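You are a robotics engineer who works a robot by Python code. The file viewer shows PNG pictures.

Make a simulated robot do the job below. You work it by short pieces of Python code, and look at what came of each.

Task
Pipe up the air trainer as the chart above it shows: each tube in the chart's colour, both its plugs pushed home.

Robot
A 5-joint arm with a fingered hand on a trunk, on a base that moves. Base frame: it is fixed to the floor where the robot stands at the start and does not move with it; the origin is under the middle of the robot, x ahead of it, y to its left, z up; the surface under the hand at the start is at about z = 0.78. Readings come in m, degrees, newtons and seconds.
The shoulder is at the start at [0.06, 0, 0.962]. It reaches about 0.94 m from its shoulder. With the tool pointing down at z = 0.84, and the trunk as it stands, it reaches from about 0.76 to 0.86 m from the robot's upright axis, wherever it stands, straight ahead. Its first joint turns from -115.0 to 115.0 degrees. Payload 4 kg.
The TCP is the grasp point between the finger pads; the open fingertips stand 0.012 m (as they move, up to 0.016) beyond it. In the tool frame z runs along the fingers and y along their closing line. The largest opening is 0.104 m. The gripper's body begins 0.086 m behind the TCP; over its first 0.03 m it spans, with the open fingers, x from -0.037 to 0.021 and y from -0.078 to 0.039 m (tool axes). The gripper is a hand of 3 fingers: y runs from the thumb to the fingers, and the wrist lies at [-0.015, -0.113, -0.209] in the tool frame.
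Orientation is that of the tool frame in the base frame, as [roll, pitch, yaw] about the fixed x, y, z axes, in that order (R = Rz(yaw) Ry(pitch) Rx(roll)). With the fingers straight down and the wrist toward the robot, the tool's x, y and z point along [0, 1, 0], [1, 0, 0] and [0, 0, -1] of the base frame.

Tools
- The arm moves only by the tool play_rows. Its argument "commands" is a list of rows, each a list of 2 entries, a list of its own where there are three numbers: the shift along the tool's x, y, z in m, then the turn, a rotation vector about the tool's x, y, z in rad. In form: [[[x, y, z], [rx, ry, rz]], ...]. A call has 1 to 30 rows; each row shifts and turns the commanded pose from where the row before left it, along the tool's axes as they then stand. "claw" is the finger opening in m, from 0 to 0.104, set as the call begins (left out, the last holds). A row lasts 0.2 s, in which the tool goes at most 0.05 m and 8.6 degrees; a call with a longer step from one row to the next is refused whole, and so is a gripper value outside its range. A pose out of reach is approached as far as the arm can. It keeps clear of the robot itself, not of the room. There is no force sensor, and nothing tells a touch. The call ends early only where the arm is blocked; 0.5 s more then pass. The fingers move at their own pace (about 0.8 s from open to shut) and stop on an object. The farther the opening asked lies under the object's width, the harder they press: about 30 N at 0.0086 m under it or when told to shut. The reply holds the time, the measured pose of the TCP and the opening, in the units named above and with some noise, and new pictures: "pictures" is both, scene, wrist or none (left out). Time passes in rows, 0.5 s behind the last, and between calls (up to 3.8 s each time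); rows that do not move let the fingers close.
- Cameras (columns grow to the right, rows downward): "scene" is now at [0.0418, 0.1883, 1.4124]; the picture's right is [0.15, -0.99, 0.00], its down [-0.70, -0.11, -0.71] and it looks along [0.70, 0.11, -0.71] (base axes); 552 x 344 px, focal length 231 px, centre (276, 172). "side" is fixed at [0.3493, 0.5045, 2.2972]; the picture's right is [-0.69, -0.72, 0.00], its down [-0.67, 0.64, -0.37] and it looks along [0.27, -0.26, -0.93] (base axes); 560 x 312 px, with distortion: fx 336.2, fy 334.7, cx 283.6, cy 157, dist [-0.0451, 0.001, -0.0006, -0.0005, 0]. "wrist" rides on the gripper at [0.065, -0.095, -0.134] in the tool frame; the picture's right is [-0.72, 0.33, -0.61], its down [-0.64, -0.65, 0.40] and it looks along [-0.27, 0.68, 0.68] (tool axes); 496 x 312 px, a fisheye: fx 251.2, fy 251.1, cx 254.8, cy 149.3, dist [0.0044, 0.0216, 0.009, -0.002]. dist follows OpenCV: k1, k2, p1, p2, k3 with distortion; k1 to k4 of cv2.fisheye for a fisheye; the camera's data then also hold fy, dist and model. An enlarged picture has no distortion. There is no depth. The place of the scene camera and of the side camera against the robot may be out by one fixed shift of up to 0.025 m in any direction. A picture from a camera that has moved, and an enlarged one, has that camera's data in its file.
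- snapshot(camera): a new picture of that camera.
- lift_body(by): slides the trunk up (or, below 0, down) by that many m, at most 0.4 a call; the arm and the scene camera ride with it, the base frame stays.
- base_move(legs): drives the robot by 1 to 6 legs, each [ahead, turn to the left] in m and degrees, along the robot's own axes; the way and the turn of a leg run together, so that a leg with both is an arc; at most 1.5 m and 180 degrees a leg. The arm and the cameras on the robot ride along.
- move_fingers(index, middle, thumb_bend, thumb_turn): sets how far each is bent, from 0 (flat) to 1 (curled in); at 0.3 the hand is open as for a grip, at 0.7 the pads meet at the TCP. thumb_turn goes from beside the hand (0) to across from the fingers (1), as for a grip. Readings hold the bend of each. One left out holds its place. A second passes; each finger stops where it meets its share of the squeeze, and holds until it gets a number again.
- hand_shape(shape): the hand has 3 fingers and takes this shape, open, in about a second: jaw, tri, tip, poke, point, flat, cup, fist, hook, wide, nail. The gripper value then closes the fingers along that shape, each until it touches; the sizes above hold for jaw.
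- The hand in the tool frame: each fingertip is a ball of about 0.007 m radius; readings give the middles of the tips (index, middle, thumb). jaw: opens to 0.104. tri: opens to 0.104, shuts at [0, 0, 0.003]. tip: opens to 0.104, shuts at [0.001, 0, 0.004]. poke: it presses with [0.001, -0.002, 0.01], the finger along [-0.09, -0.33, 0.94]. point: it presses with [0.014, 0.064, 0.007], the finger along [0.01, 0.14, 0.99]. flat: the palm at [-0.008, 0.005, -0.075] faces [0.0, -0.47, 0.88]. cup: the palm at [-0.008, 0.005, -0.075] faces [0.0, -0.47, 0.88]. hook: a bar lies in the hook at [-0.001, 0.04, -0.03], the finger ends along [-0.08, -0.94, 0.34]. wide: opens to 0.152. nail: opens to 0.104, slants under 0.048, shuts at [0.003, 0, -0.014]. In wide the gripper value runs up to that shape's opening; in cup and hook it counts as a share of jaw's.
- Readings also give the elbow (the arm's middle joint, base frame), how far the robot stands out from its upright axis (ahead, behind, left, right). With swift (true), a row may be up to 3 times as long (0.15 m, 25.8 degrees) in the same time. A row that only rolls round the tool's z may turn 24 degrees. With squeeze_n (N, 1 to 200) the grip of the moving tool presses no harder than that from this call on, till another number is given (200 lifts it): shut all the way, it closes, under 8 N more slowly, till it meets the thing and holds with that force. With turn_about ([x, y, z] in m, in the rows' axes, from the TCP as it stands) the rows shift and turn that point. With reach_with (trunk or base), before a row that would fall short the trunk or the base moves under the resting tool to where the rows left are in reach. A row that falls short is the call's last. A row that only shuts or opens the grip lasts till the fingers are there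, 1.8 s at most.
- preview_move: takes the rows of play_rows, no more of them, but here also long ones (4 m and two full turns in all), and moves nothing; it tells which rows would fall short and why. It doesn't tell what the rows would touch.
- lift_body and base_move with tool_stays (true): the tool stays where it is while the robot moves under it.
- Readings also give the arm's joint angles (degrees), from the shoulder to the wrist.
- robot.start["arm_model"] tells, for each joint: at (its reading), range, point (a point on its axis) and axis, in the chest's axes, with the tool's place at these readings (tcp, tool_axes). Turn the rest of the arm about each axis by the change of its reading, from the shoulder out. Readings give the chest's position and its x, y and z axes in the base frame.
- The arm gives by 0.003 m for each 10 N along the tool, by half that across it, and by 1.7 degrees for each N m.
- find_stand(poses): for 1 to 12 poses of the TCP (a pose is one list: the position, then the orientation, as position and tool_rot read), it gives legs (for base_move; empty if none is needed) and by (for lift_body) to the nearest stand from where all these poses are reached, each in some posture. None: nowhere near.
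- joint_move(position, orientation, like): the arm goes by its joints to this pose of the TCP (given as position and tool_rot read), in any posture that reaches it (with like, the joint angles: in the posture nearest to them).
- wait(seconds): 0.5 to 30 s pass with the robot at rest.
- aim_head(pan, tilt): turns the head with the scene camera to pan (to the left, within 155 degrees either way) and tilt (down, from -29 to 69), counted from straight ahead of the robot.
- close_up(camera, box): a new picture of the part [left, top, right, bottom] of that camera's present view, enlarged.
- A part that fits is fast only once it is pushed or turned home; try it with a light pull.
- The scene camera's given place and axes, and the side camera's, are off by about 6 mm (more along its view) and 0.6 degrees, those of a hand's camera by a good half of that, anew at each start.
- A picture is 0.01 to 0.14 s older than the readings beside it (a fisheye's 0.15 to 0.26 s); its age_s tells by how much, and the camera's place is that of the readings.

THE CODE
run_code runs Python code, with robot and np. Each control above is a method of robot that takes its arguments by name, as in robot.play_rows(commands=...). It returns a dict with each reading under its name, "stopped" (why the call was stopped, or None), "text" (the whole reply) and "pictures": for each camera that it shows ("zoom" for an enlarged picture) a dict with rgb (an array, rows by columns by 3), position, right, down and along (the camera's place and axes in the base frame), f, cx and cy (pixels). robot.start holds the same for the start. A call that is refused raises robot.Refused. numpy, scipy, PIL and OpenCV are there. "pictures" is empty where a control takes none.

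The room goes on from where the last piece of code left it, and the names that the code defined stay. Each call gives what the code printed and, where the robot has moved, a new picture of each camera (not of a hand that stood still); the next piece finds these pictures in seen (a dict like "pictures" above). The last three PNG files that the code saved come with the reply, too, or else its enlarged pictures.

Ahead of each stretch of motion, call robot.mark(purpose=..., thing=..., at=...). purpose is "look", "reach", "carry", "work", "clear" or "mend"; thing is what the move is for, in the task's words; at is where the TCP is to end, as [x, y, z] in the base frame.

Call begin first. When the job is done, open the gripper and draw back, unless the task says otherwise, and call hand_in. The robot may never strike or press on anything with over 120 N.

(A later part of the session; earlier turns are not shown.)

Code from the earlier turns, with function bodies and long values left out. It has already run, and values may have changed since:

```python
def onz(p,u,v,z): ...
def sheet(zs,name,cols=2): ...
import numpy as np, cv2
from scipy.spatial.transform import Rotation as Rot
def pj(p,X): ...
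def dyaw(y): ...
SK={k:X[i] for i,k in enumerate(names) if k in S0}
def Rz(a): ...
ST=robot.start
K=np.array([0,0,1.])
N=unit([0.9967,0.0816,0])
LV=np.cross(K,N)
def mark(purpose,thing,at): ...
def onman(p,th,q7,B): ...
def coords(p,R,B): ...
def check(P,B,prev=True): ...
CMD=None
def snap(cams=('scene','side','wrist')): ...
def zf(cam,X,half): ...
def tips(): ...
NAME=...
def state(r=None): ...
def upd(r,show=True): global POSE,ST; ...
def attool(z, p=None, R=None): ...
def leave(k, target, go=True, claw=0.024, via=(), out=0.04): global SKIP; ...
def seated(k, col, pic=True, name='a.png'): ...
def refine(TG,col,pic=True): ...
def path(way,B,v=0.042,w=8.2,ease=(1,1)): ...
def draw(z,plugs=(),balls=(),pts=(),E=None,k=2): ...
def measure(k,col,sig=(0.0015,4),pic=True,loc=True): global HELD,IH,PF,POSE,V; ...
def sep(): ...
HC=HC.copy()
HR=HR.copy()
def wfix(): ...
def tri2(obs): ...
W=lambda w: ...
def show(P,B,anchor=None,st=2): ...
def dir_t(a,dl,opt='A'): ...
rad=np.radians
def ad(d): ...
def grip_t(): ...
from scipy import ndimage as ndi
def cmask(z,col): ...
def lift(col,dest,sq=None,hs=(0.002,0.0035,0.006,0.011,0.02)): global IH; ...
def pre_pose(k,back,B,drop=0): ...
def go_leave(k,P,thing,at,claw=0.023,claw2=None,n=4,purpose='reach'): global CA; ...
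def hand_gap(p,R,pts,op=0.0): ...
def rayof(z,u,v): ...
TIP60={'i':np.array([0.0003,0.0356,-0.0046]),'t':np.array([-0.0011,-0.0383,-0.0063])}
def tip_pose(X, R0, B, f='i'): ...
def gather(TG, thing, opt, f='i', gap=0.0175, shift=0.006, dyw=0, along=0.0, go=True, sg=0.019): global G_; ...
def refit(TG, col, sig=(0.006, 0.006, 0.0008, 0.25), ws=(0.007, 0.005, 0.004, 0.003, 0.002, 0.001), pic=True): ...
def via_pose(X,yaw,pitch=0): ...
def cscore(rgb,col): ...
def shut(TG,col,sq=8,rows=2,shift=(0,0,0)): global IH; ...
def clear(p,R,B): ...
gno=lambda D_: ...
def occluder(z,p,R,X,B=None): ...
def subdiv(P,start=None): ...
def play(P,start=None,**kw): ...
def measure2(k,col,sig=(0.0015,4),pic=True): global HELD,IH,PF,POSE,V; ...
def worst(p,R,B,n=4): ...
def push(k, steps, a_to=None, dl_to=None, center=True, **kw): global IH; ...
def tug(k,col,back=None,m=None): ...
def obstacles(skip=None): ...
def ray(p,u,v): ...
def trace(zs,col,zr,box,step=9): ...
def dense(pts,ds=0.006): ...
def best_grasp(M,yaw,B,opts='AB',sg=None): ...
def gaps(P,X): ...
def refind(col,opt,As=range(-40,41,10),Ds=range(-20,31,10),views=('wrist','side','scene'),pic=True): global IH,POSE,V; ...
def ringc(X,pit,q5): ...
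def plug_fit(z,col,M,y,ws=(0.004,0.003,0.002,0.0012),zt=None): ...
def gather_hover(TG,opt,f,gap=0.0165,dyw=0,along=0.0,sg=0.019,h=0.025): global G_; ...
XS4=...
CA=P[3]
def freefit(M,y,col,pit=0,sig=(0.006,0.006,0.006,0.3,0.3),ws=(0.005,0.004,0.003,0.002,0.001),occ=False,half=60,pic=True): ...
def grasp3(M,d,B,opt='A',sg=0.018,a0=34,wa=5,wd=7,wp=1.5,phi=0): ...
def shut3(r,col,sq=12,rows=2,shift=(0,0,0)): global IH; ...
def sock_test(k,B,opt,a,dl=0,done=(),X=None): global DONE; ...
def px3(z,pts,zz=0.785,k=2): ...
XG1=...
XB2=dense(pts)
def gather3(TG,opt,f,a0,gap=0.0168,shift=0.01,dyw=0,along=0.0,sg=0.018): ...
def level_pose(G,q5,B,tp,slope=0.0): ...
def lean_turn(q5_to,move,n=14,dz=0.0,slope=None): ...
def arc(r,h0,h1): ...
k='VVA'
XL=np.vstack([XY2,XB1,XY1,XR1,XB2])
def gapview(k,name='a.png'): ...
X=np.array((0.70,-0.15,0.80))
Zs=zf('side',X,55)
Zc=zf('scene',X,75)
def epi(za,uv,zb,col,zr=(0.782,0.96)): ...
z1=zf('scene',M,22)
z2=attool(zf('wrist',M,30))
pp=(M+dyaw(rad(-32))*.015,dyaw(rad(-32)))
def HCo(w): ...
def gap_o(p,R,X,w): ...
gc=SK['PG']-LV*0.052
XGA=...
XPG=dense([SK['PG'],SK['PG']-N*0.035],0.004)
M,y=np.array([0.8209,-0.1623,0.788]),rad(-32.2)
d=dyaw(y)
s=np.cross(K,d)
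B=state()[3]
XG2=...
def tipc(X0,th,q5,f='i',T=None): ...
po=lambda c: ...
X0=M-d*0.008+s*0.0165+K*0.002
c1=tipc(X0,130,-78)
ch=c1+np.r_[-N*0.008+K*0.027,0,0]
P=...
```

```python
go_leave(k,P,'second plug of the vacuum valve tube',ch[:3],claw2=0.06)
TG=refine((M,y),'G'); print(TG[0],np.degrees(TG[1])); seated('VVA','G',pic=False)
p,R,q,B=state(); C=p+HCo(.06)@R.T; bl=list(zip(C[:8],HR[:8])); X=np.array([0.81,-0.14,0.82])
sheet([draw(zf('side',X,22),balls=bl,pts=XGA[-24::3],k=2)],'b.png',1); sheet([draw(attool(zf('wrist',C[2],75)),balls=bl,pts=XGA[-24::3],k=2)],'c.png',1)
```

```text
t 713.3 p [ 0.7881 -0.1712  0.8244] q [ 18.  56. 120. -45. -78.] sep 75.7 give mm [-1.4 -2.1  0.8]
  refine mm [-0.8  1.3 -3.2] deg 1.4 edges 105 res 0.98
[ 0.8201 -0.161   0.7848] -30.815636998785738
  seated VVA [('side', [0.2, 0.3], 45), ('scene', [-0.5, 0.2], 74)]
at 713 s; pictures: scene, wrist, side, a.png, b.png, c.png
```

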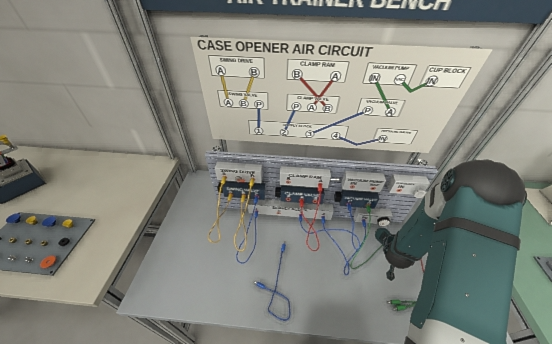

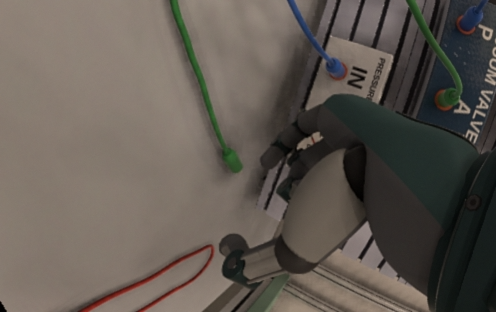

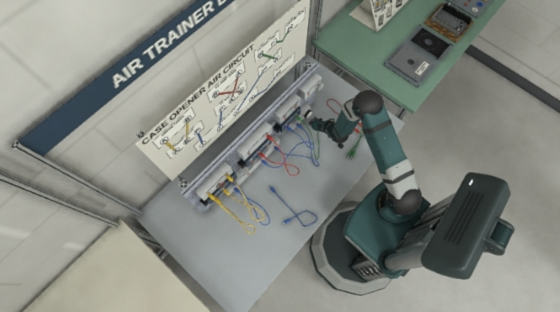

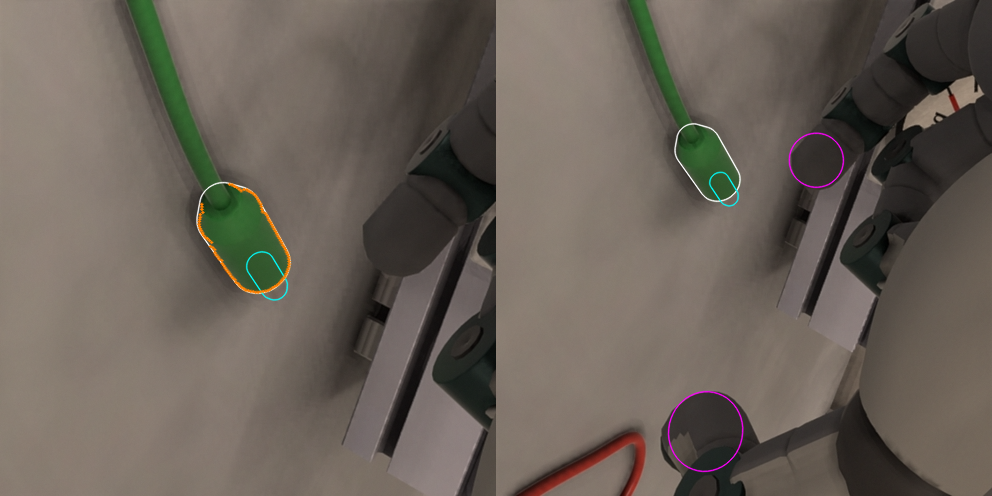

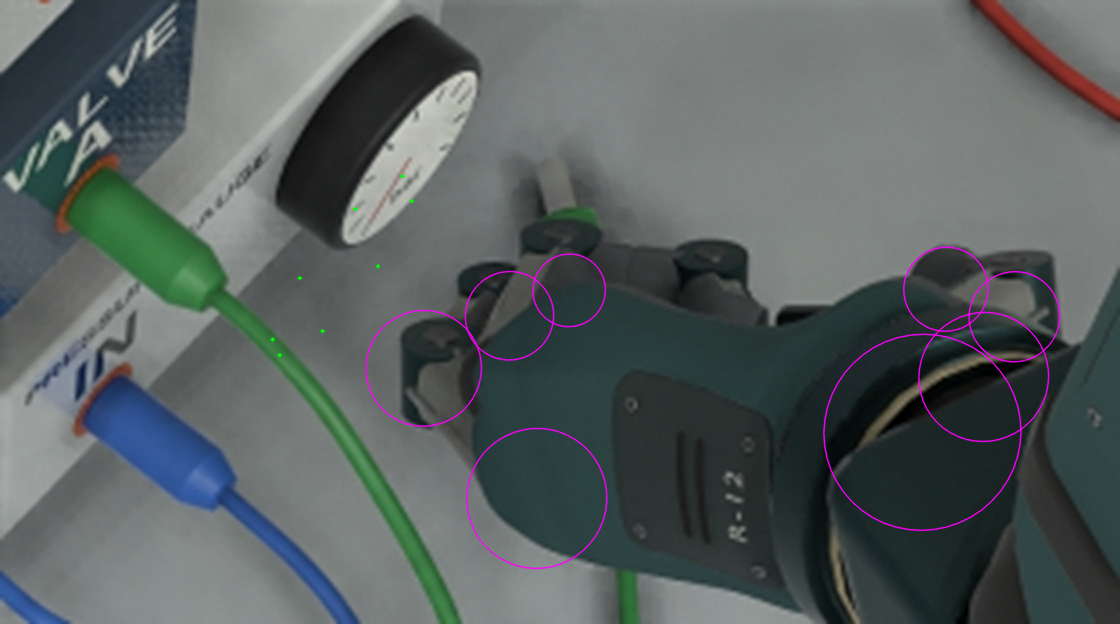

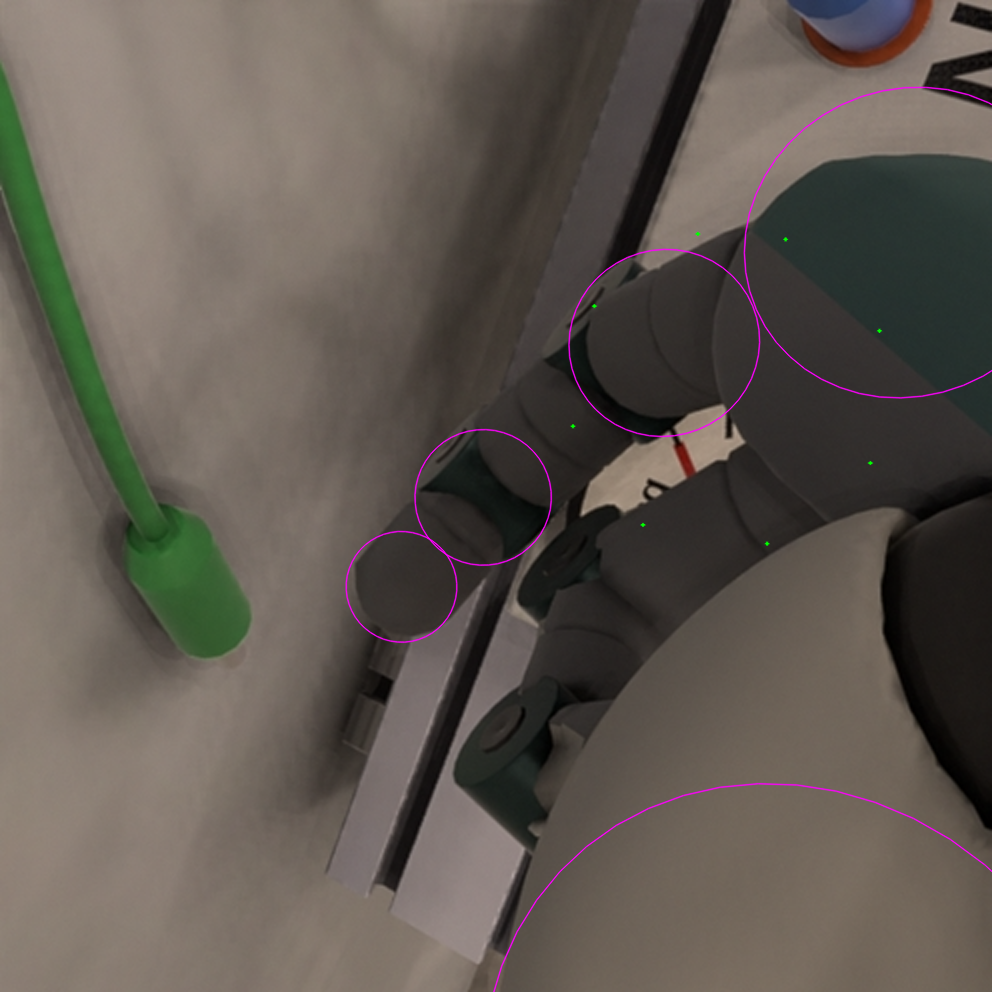

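```python
snap(); z=zf('side',X,22); gcen,e=tri2([(z,205,79),(Zc,503/2,33/2)]); print(gcen,e,(gcen-SK['PG'])@np.stack([N,LV,K],1))
ug=(SK['PG']-gcen)@N; XGA=np.array([gcen+N*u+(LV*np.cos(t)+K*np.sin(t))*r for u in(ug,ug/2,0.0) for r in(0.008,0.015,0.0215) for t in np.linspace(0,6.28,24)])
TGs=plug_fit(zf('scene',M,22),'G',M,y); print(TGs[0],np.degrees(TGs[1]))
r1=freefit(M,y,'G',0,sig=(0.002,0.002,0.002,0.1,0.2),pic=False)
d3=dyaw(r1[1])*np.cos(r1[2])+K*np.sin(r1[2]); pp=[(M+d*.015,d),(r1[0]+d3*.015,d3)]
sheet([draw(z,plugs=pp,pts=XGA[-24::2],k=1),draw(zf('scene',X,32),plugs=pp,pts=XGA[-24::2],k=1),draw(attool(zf('wrist',M,25)),plugs=pp,k=1)],'b.png',2)
print(gap_o(*po(c1),XGA,.06),gap_o(*state()[:2],XGA,.06))
for th,q5 in((130,-78),(124,-78),(130,-88)):
  for al in(0.0,-0.008,-0.014):
    c_=tipc(M+d*al+s*(0.0165 if al>-0.01 else 0.0145)+K*0.002,th,q5); print(th,q5,al,gap_o(*po(c_),XGA,.06),gap_o(*po(c_+[0,0,0.012,0,0]),XGA,.06),np.round(clear(*po(c_),B)[0],4))
```

```text
[ 0.8447 -0.131   0.8493] [array([-0.1,  0.1]), array([ 0.1, -0. ])] [-0.0135 -0.0737  0.01  ]
[ 0.8209 -0.1623  0.788 ] -32.20000000000001
  free [ 0.8209 -0.1613  0.7847] yaw -30.2 pitch -2.1 edges 105 res 0.55 tips [[-13.4, 11.0, 31.7], [-42.7, -56.0, 51.3]]
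(17, 9) (15, 3)
130 -78 0.0 (11, 9) (7, 3) 0.0083
130 -78 -0.008 (17, 9) (14, 3) 0.0083
130 -78 -0.014 (22, 9) (19, 3) 0.0083
124 -78 0.0 (13, 9) (9, 3) 0.0071
124 -78 -0.008 (19, 9) (16, 3) 0.0071
124 -78 -0.014 (25, 9) (21, 3) 0.0071
130 -88 0.0 (12, 9) (8, 9) 0.0073
130 -88 -0.008 (18, 9) (15, 9) 0.0073
130 -88 -0.014 (23, 9) (21, 9) 0.0073
at 713 s; pictures: b.png
```

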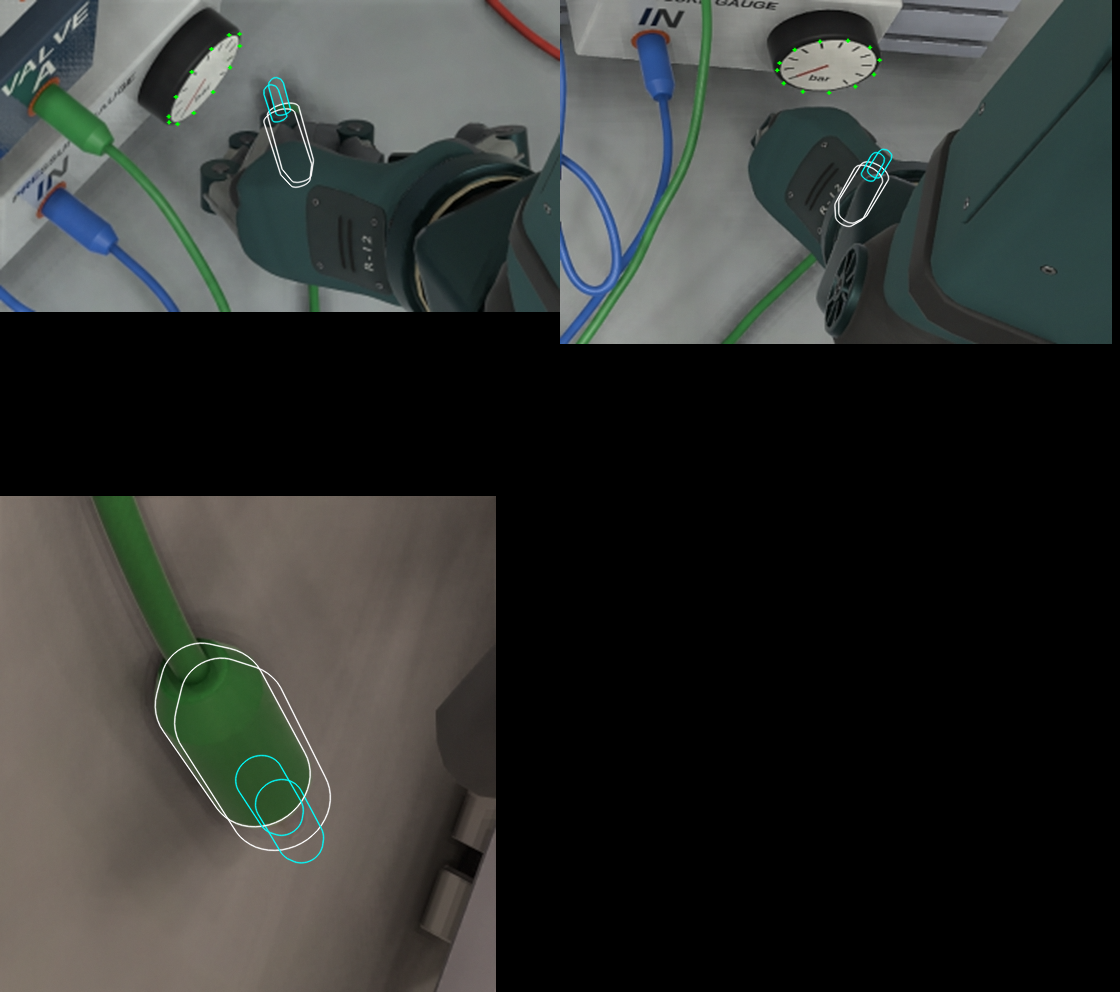

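```python
upd(robot.wait(seconds=0.5),show=False); snap(); p,R,q,B=state(); print(p,(p-CA[0])*1000,ST['position'],np.degrees(Rot.from_matrix(CA[1].T@R).as_rotvec()))
r1=freefit(M,y,'G',0,sig=(0.002,0.002,0.002,0.1,0.2),pic=False)
d3=dyaw(r1[1])*np.cos(r1[2])+K*np.sin(r1[2]); pp=[(M+d*.015,d)]
sheet([draw(attool(zf('wrist',M,25)),plugs=pp,k=1),draw(attool(zf('wrist',SK['PG']-N*.015,25)),plugs=[(SK['PG'],N)],k=1),draw(attool(zf('wrist',SK['VVA']-N*.015,25)),plugs=[(SK['VVA'],N)],k=1),draw(zf('side',M+d*.015,8),plugs=pp,k=1)],'b.png',2)
```

```text
[ 0.7878 -0.1706  0.8249] [-1.5411 -1.5773  1.2129] [0.7889, -0.1706, 0.8254] [-0.1101 -0.0024 -0.2724]
  free [ 0.8211 -0.1621  0.7873] yaw -31.3 pitch -1.6 edges 104 res 0.36 tips [[-14.5, 11.7, 29.7], [-42.2, -55.9, 49.5]]
at 714 s; pictures: scene, wrist, side, b.png
```

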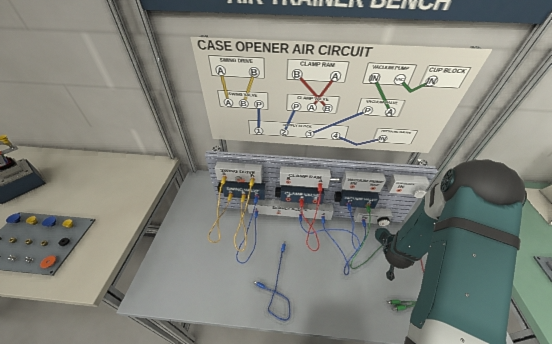

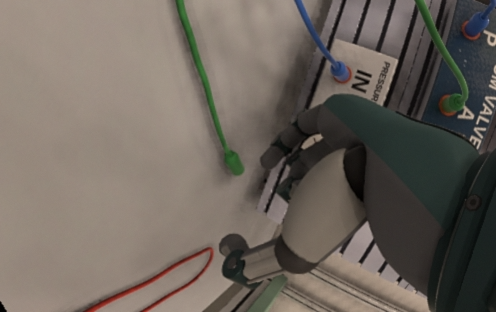

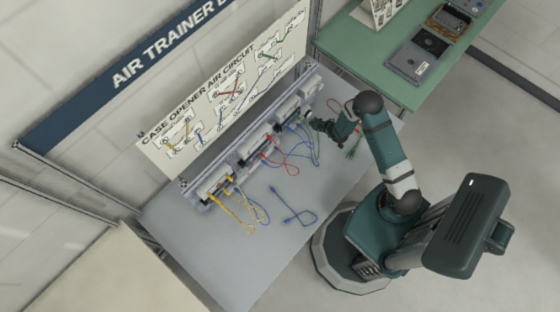

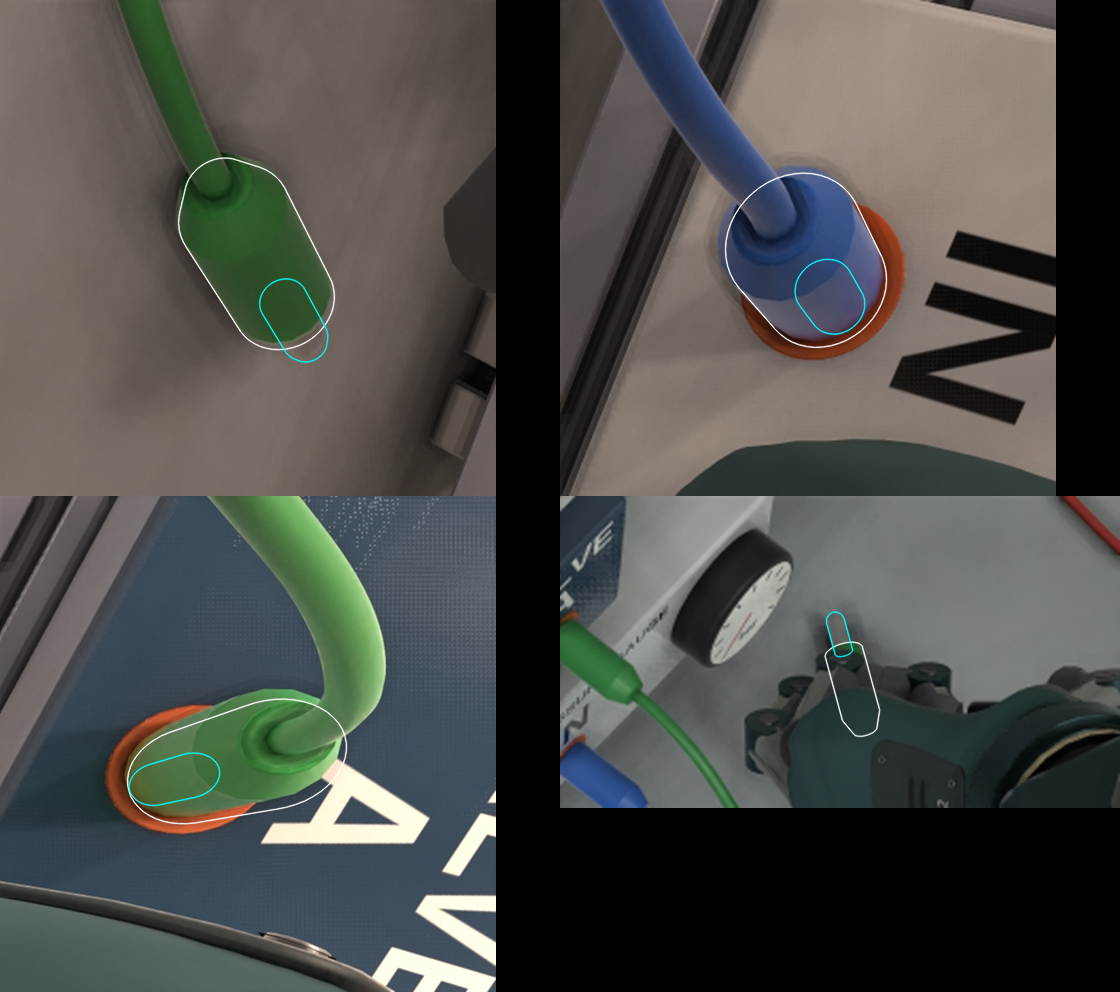

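```python
T23=np.array([0.0028,0.0187,-0.0128]); piv=np.array([0.687,-0.043,0.788])
def sw(th,al,ex,gap=0.0134):
    Mx=piv+Rz(rad(th))@(M-piv); dd=dyaw(y+rad(th+ex)); return Mx+dd*al+np.cross(K,dd)*gap+K*0.002
cs=[tipc(sw(0,-0.003,0,0.0168),128,-76),tipc(sw(-3,0.002,0),127,-72),tipc(sw(-8,0.006,-3),126,-64),tipc(sw(-14,0.007,-6),125,-57)]
p,R,q,B=state(); c0=coords(p,R,B)
P=path([c0,cs[0]+[-0.002,0,0.012,0,0],cs[0]],B,v=0.016); Pb=path(cs,B,v=0.013,ease=(1,0))
P2=[po(tipc(sw(-19,0.006,-9),125,-56,T=TIP60['i']*.3+T23*.7)),po(tipc(sw(-21,0.005,-10),125,-56,T=T23))]
print([gap_o(*x,XGA,.06)[0] for x in P+Pb],[(x[0]+x[1]@TIP60['t'])[2].round(4) for x in Pb],(P2[-1][0]+P2[-1][1]@np.array([0.0025,-0.0197,-0.0153])).round(4))
if check(P+Pb+P2,B):
    mark('reach','second plug of the vacuum valve tube',P2[-1][0]); play(P+Pb); play(P2,start=Pb[-1],claw=0.023,squeeze_n=12)
    upd(robot.wait(seconds=0.5),show=False); snap(); T=tips(); y2=y+rad(-31); d2=dyaw(y2); M2=T[0]-np.cross(K,d2)*0.0134-d2*0.005; M2[2]=0.788
    r1=freefit(M2,y2,'G',0,sig=(0.006,0.006,0.002,0.3,0.15),ws=(0.007,0.005,0.004,0.003,0.002,0.001),occ=True); r1=freefit(r1[0],r1[1],'G',r1[2],sig=(0.006,0.006,0.002,0.3,0.15),occ=True)
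```

```text
[12, 9, 12, 13, 14, 11, 12, 17, 25] [np.float64(0.8069), np.float64(0.8034), np.float64(0.7984), np.float64(0.7944), np.float64(0.7914)] [ 0.7465 -0.2115  0.7912]
rows 11 min table 0.004 panel 0.001 far 0.000 qmin [ 18.  57. 115. -55. -77.] qmax [ 24.  64. 119. -46. -56.]
every row is in reach
  t 716.2 p [ 0.772  -0.2036  0.7858] q [ 23.  63. 117. -55. -57.] sep 75.2 give mm [ 1.3  0.3 -0.7]
  t 717.1 p [ 0.771  -0.2176  0.7818] q [ 24.  64. 116. -55. -56.] sep 41.5 give mm [ 1.7 -0.9 -0.3]
  free [ 0.7737 -0.2087  0.7865] yaw -64.1 pitch -0.4 edges 89 res 0.46 tips [[-2.0, 12.7, 4.1], [-6.9, -23.6, 3.5]]
  free [ 0.7746 -0.2094  0.7862] yaw -64.4 pitch -0.1 edges 88 res 0.39 tips [[-3.1, 12.1, 4.4], [-7.7, -24.2, 3.9]]
at 718 s; pictures: scene, wrist, side, a.png
```

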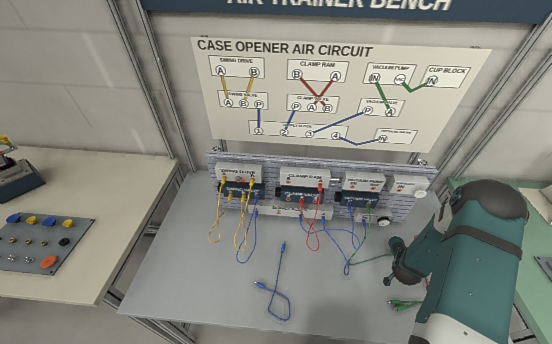

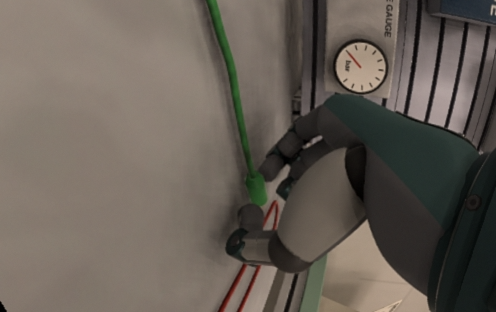

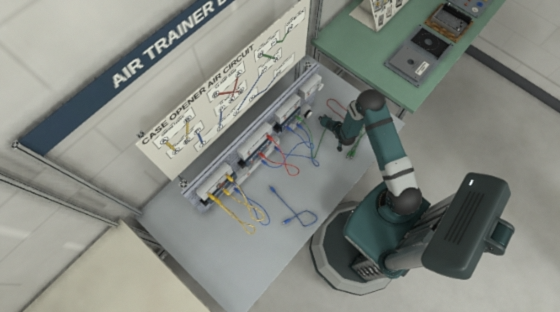

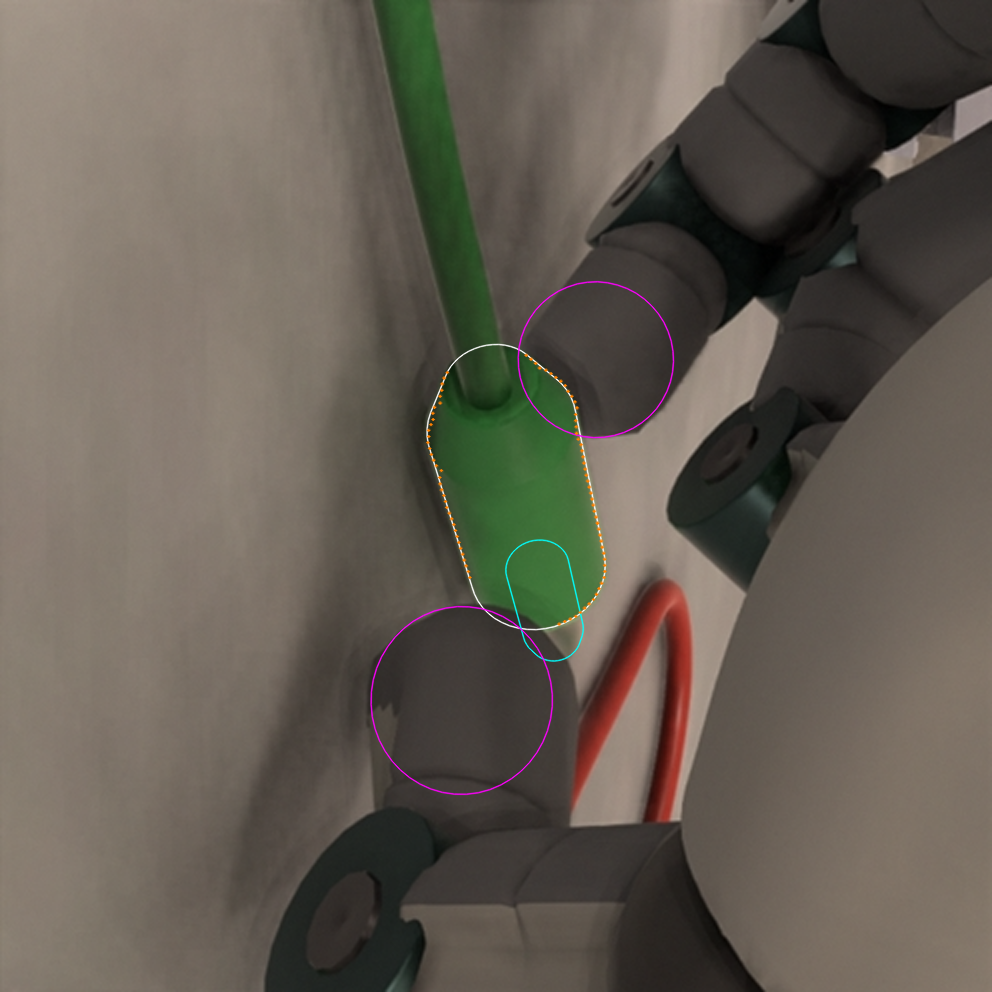

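```python
r1=freefit(np.r_[r1[0][:2]-dyaw(r1[1])[:2]*0.002,0.7876],r1[1],'G',0,sig=(0.004,0.004,0.0003,0.2,0.03),ws=(0.003,0.002,0.001),occ=True,pic=False)
T=tips(); al=((T[0]+T[2])/2-r1[0])@dyaw(r1[1])*1000; zz=((T[0]+T[2])/2-r1[0])[2]*1000; print(al,zz)
shut3(r1,'G',sq=12,shift=(-2.5-al,2.5,-min(3.2,zz+0.3)))
k='VPI'; lift('G',k,sq=16)
```

```text
free [ 0.7715 -0.2073  0.7873] yaw -62.7 pitch -1.3 edges 87 res 0.75 tips [[0.5, 14.0, 3.4], [-5.2, -22.1, 2.7]]
-2.272048043465685 3.096855916671748
  t 719.0 p [ 0.7722 -0.2156  0.7799] q [ 24.  64. 115. -55. -56.] sep 25.6 give mm [ 0.8 -0.2  1. ]
  sep 25.6 [[0.0029, 0.0115, -0.0131], [0.0019, -0.014, -0.0144]]
  fit: moved mm [-0.6  0.2  0.7] turned 2.0 pose [ 0.  -0.4  0.2] edges [('wrist', 61, 6, 0.5), ('side', 27, 0, 0.25), ('scene', 0, 0, 0)] tip sd [0.5 0.6 1.2]
  a 43.4 delta 5.1 sg 19.0 off [0.8 0.2 0.8]
  t 720.5 p [ 0.7731 -0.2152  0.7983] q [ 24.  61. 117. -53. -56.] sep 22.9 give mm [ 1.8  0.2 -0.7]
  fit: moved mm [ 0.5 -0.3  0.4] turned 4.2 pose [-0.4 -0.9  0.3] edges [('wrist', 53, 12, 0.53), ('side', 29, 2, 0.26), ('scene', 0, 0, 0)] tip sd [0.5 0.6 1.1]
  a 42.6 delta 1.0 sg 19.5 off [1.1 0.2 1.2]
at 720 s; pictures: scene, wrist, side, a.png, b.png
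```

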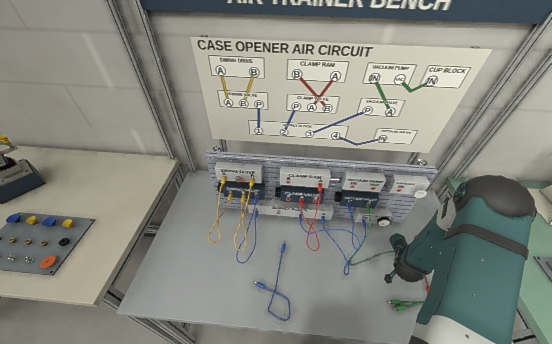

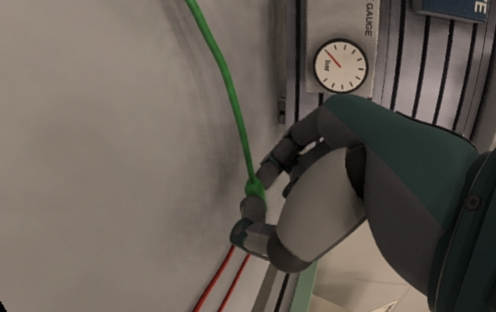

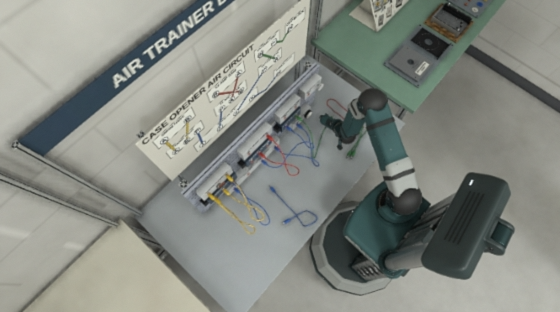

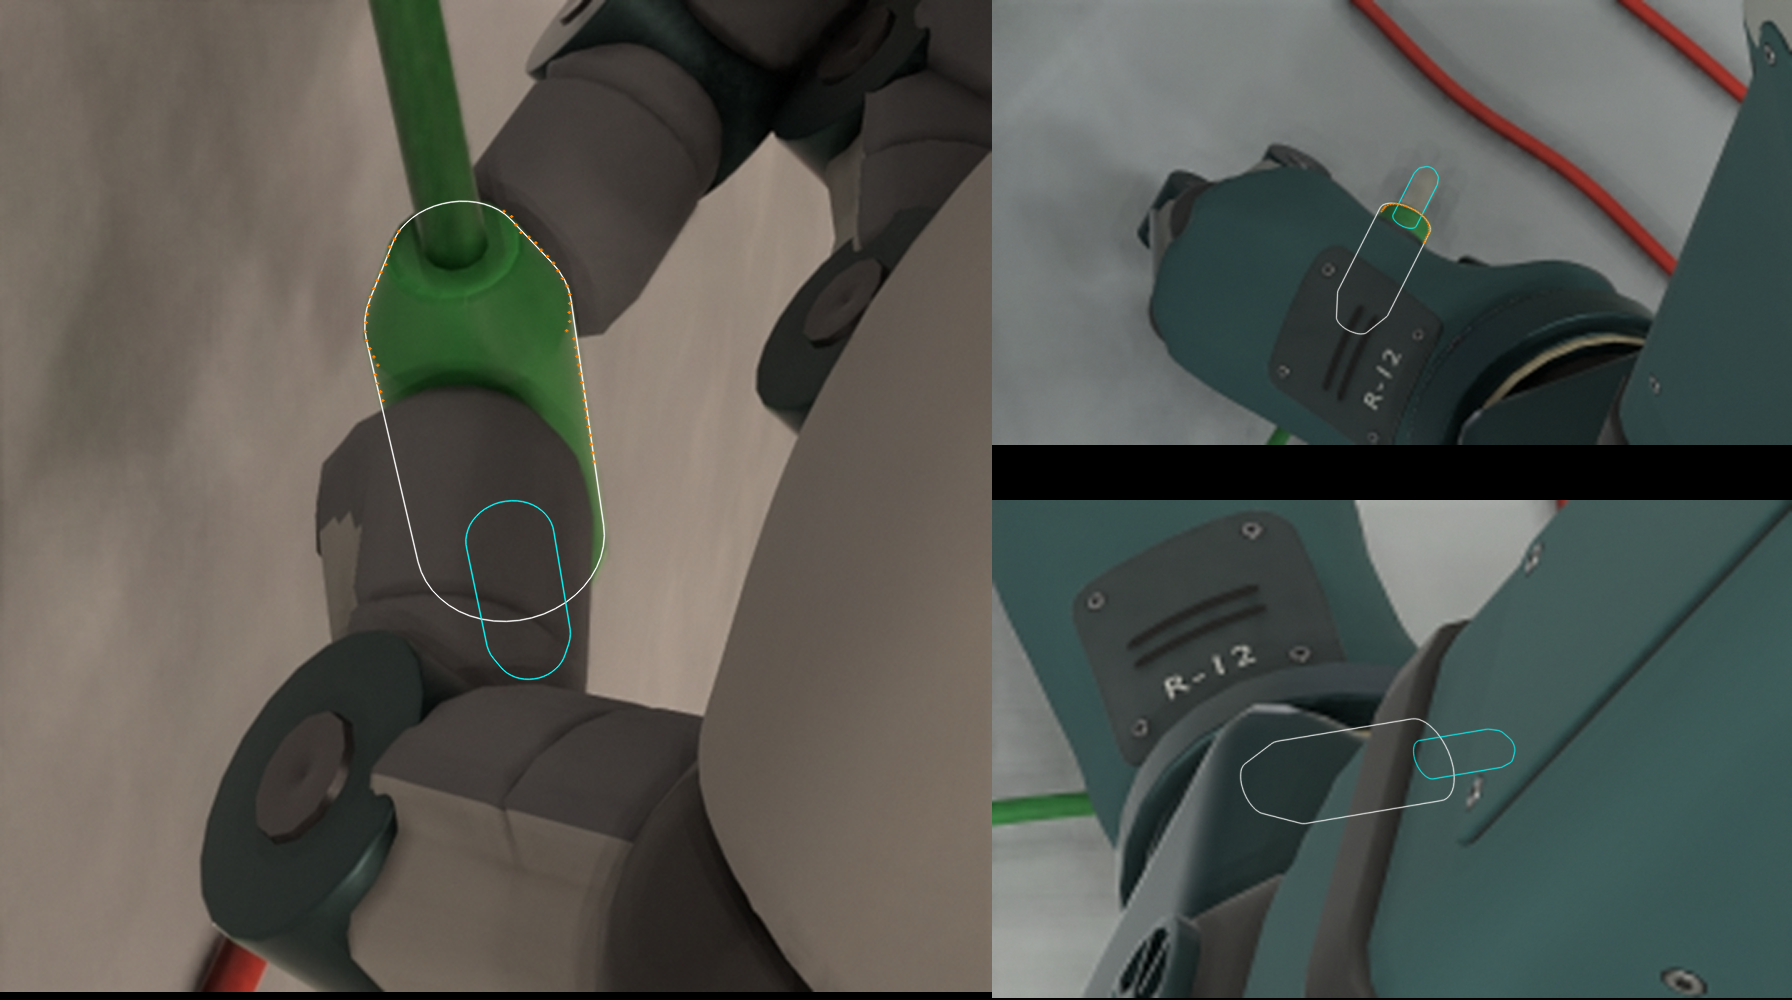

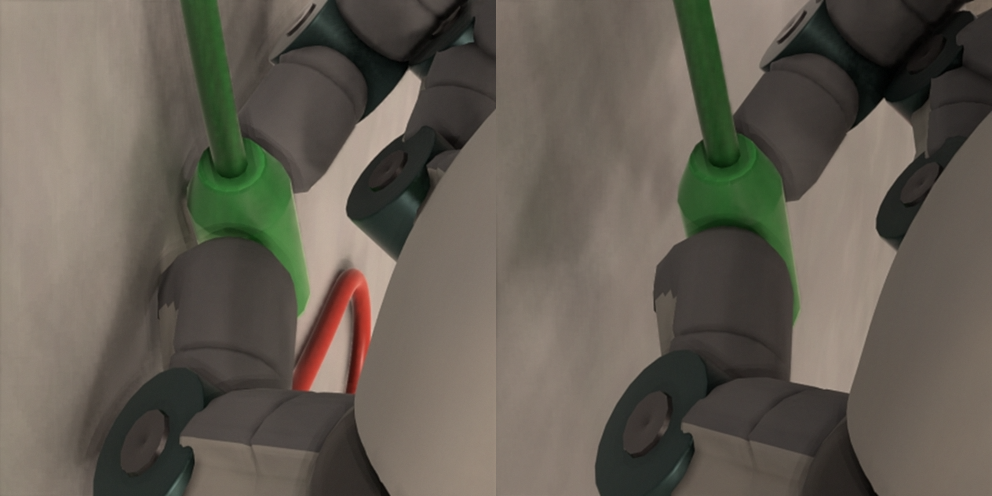

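```python
p,R,q,B=state(); c0=coords(p,R,B); cp=pre_pose(k,0.028,B,drop=6)
way=[c0,via_pose([0.775,-0.19,0.90],-50,0),via_pose([0.785,-0.09,1.01],-18,0),cp]; print([np.r_[w[:3].round(3),np.degrees(w[3:]).round(0)] for w in way])
P=path(way,B,v=0.036,w=7); ok=check(P,B); print(gaps(P,XL)); print(gaps(P,XG2[:30])); show(P,B,anchor=SK['VVA']-N*.03)
if ok and min(gaps(P,XG2[:30]))>5:
    mark('carry','plug to socket '+NAME[k],P[-1][0]); play(P,start=CMD); wfix()
    if sep()>17: measure(k,'G',sig=(0.002,10))
    else: print('LOST')
```

```text
[array([  0.773,  -0.216,   0.799, 125.   , -56.   ]), array([  0.781,  -0.2  ,   0.893, 140.   , -81.   ]), array([   0.795,   -0.097,    1.004,  146.   , -106.   ]), array([   0.809,    0.026,    1.023,  151.   , -112.   ])]
rows 15 min table 0.029 panel 0.033 far 0.000 qmin [  -4.   21.  118.  -50. -112.] qmax [ 24.  59. 124.   9. -58.]
every row is in reach
[103, 105, 110, 117, 117, 110, 102, 97, 84, 73, 64, 64, 66, 54, 45]
[89, 84, 76, 69, 62, 56, 52, 39, 38, 48, 56, 72, 91, 108, 117]
[ 0.773 -0.216  0.807] [ 24.  59. 118. -50. -58.] [0.029 0.04 ] head -69 pitch 0 len 0.198 dir -111/-38
[ 0.776 -0.212  0.844] [ 23.  50. 119. -35. -68.] [0.059 0.035] head -61 pitch 0 len 0.175 dir -111/-29
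[ 0.781 -0.202  0.887] [ 21.  43. 119. -22. -79.] [0.097 0.04 ] head -51 pitch -0 len 0.150 dir -112/-16
[ 0.786 -0.178  0.935] [ 18.  35. 121. -13. -90.] [0.14  0.044] head -40 pitch 1 len 0.125 dir -115/3
[ 0.79  -0.138  0.979] [  14.   27.  123.   -6. -100.] [0.18  0.033] head -28 pitch 1 len 0.104 dir -123/29
[ 0.797 -0.08   1.009] [   7.   22.  124.    1. -107.] [0.208 0.042] head -15 pitch -1 len 0.095 dir -154/58
[ 0.805 -0.012  1.021] [  -0.   21.  122.    6. -112.] [0.219 0.038] head -4 pitch -3 len 0.110 dir 132/59
[0.809 0.026 1.023] [  -4.   21.  120.    9. -112.] [0.221 0.034] head 1 pitch -4 len 0.128 dir 114/48
[0.809 0.026 1.023] [  -4.   21.  120.    9. -112.] [0.221 0.034] head 1 pitch -4 len 0.128 dir 114/48
  t 723.8 p [0.8104 0.0253 1.0227] q [  -4.   22.  120.    9. -112.] sep 23.1 give mm [ 1.5 -0.6 -0. ]
  localize [('CRB', 0.7), ('VPV', 0.7), ('CVP', 2.0)] shift mm [-0.1 -3.6  0.6] deg [ 0.02 -0.01 -0.01] res [ 0.  -0.  -0.1  0.1  0.1  0.1]
  fit: moved mm [-0.   0.8  0.8] turned 8.8 pose [ 0.2  0.5 -0.1] edges [('wrist', 58, 0, 0.59), ('side', 35, 3, 0.54), ('scene', 0, 0, 0)] tip sd [0.2 0.2 0.8]
  a 41.9 delta 9.7 sg 19.8 off [2.  1.2 1.9]
  tip off [-11.6  -2.   -6.2] face off [-26.4  -2.8  -3.7] dir deg [ 2.8 -9.5]
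at 724 s; pictures: scene, wrist, side, a.png
```

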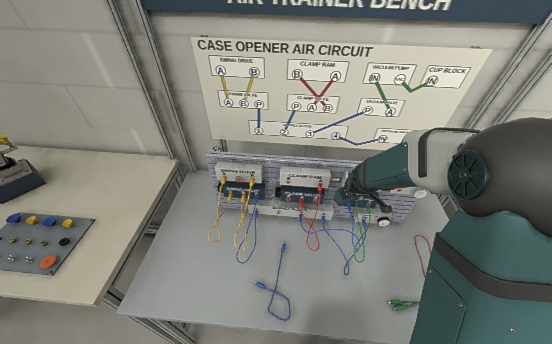

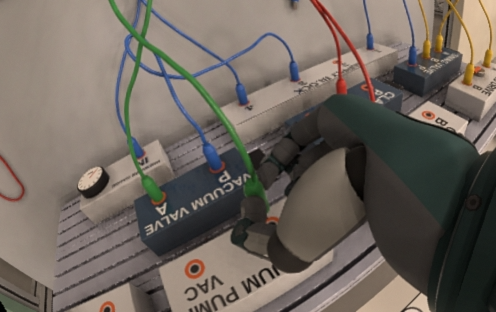

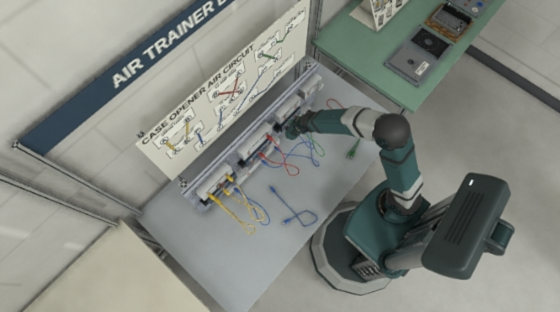

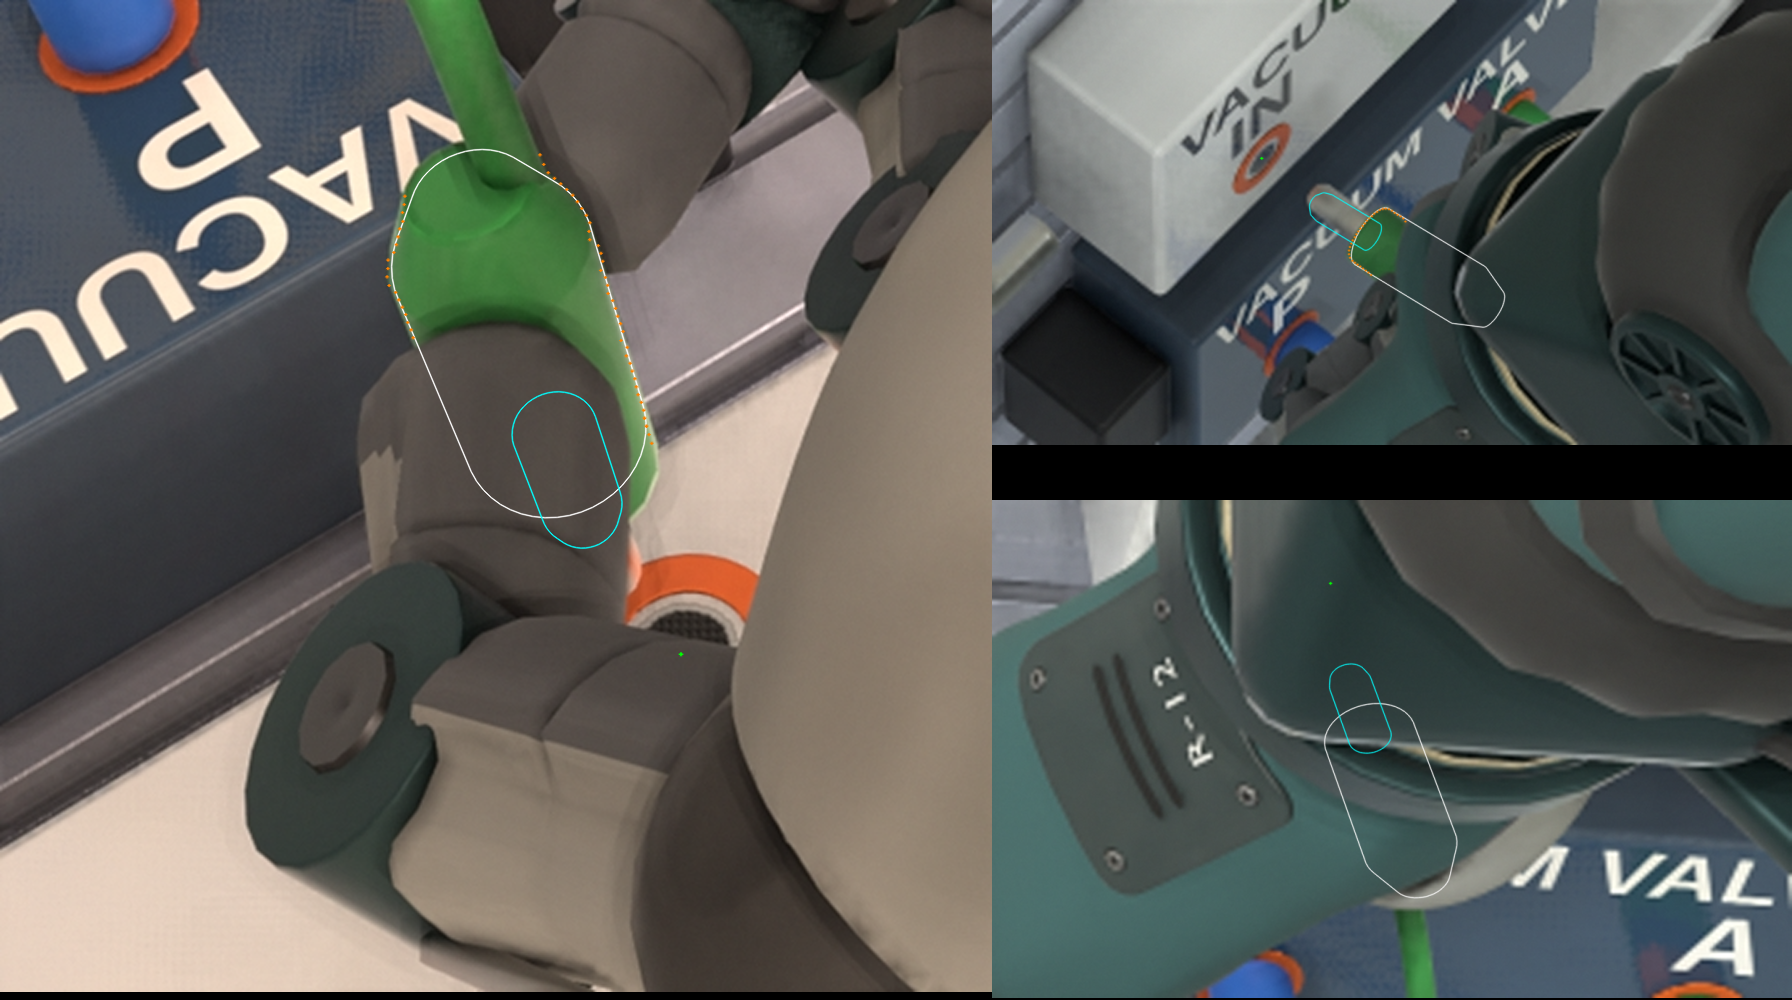

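```python
upd(robot.wait(seconds=0.5),show=False); g,sg=grip_t(); n=dir_t(36,-1,'A'); IH=(g+n*sg+[0,-0.0008,0],n); measure(k,'G',sig=(0.002,6))
```

```text
localize [('CRB', 0.7), ('VPV', 0.7), ('CVP', 2.0)] shift mm [ 0.2 -0.4  0.9] deg [ 0.01  0.   -0.  ] res [ 0.   0.1 -0.   0.1  0.  -0.2]
  fit: moved mm [ 0.6 -0.2 -1.1] turned 3.9 pose [ 0.1 -0.   0. ] edges [('wrist', 64, 3, 0.52), ('side', 39, 0, 0.48), ('scene', 0, 0, 0)] tip sd [0.2 0.2 0.7]
  a 37.7 delta 2.6 sg 18.2 off [1.3 0.2 1.7]
  tip off [-11.9  -0.7   0.2] face off [-26.8  -0.8   0.6] dir deg [ 0.4 -1.7]
at 724 s; pictures: scene, wrist, side, a.png
```

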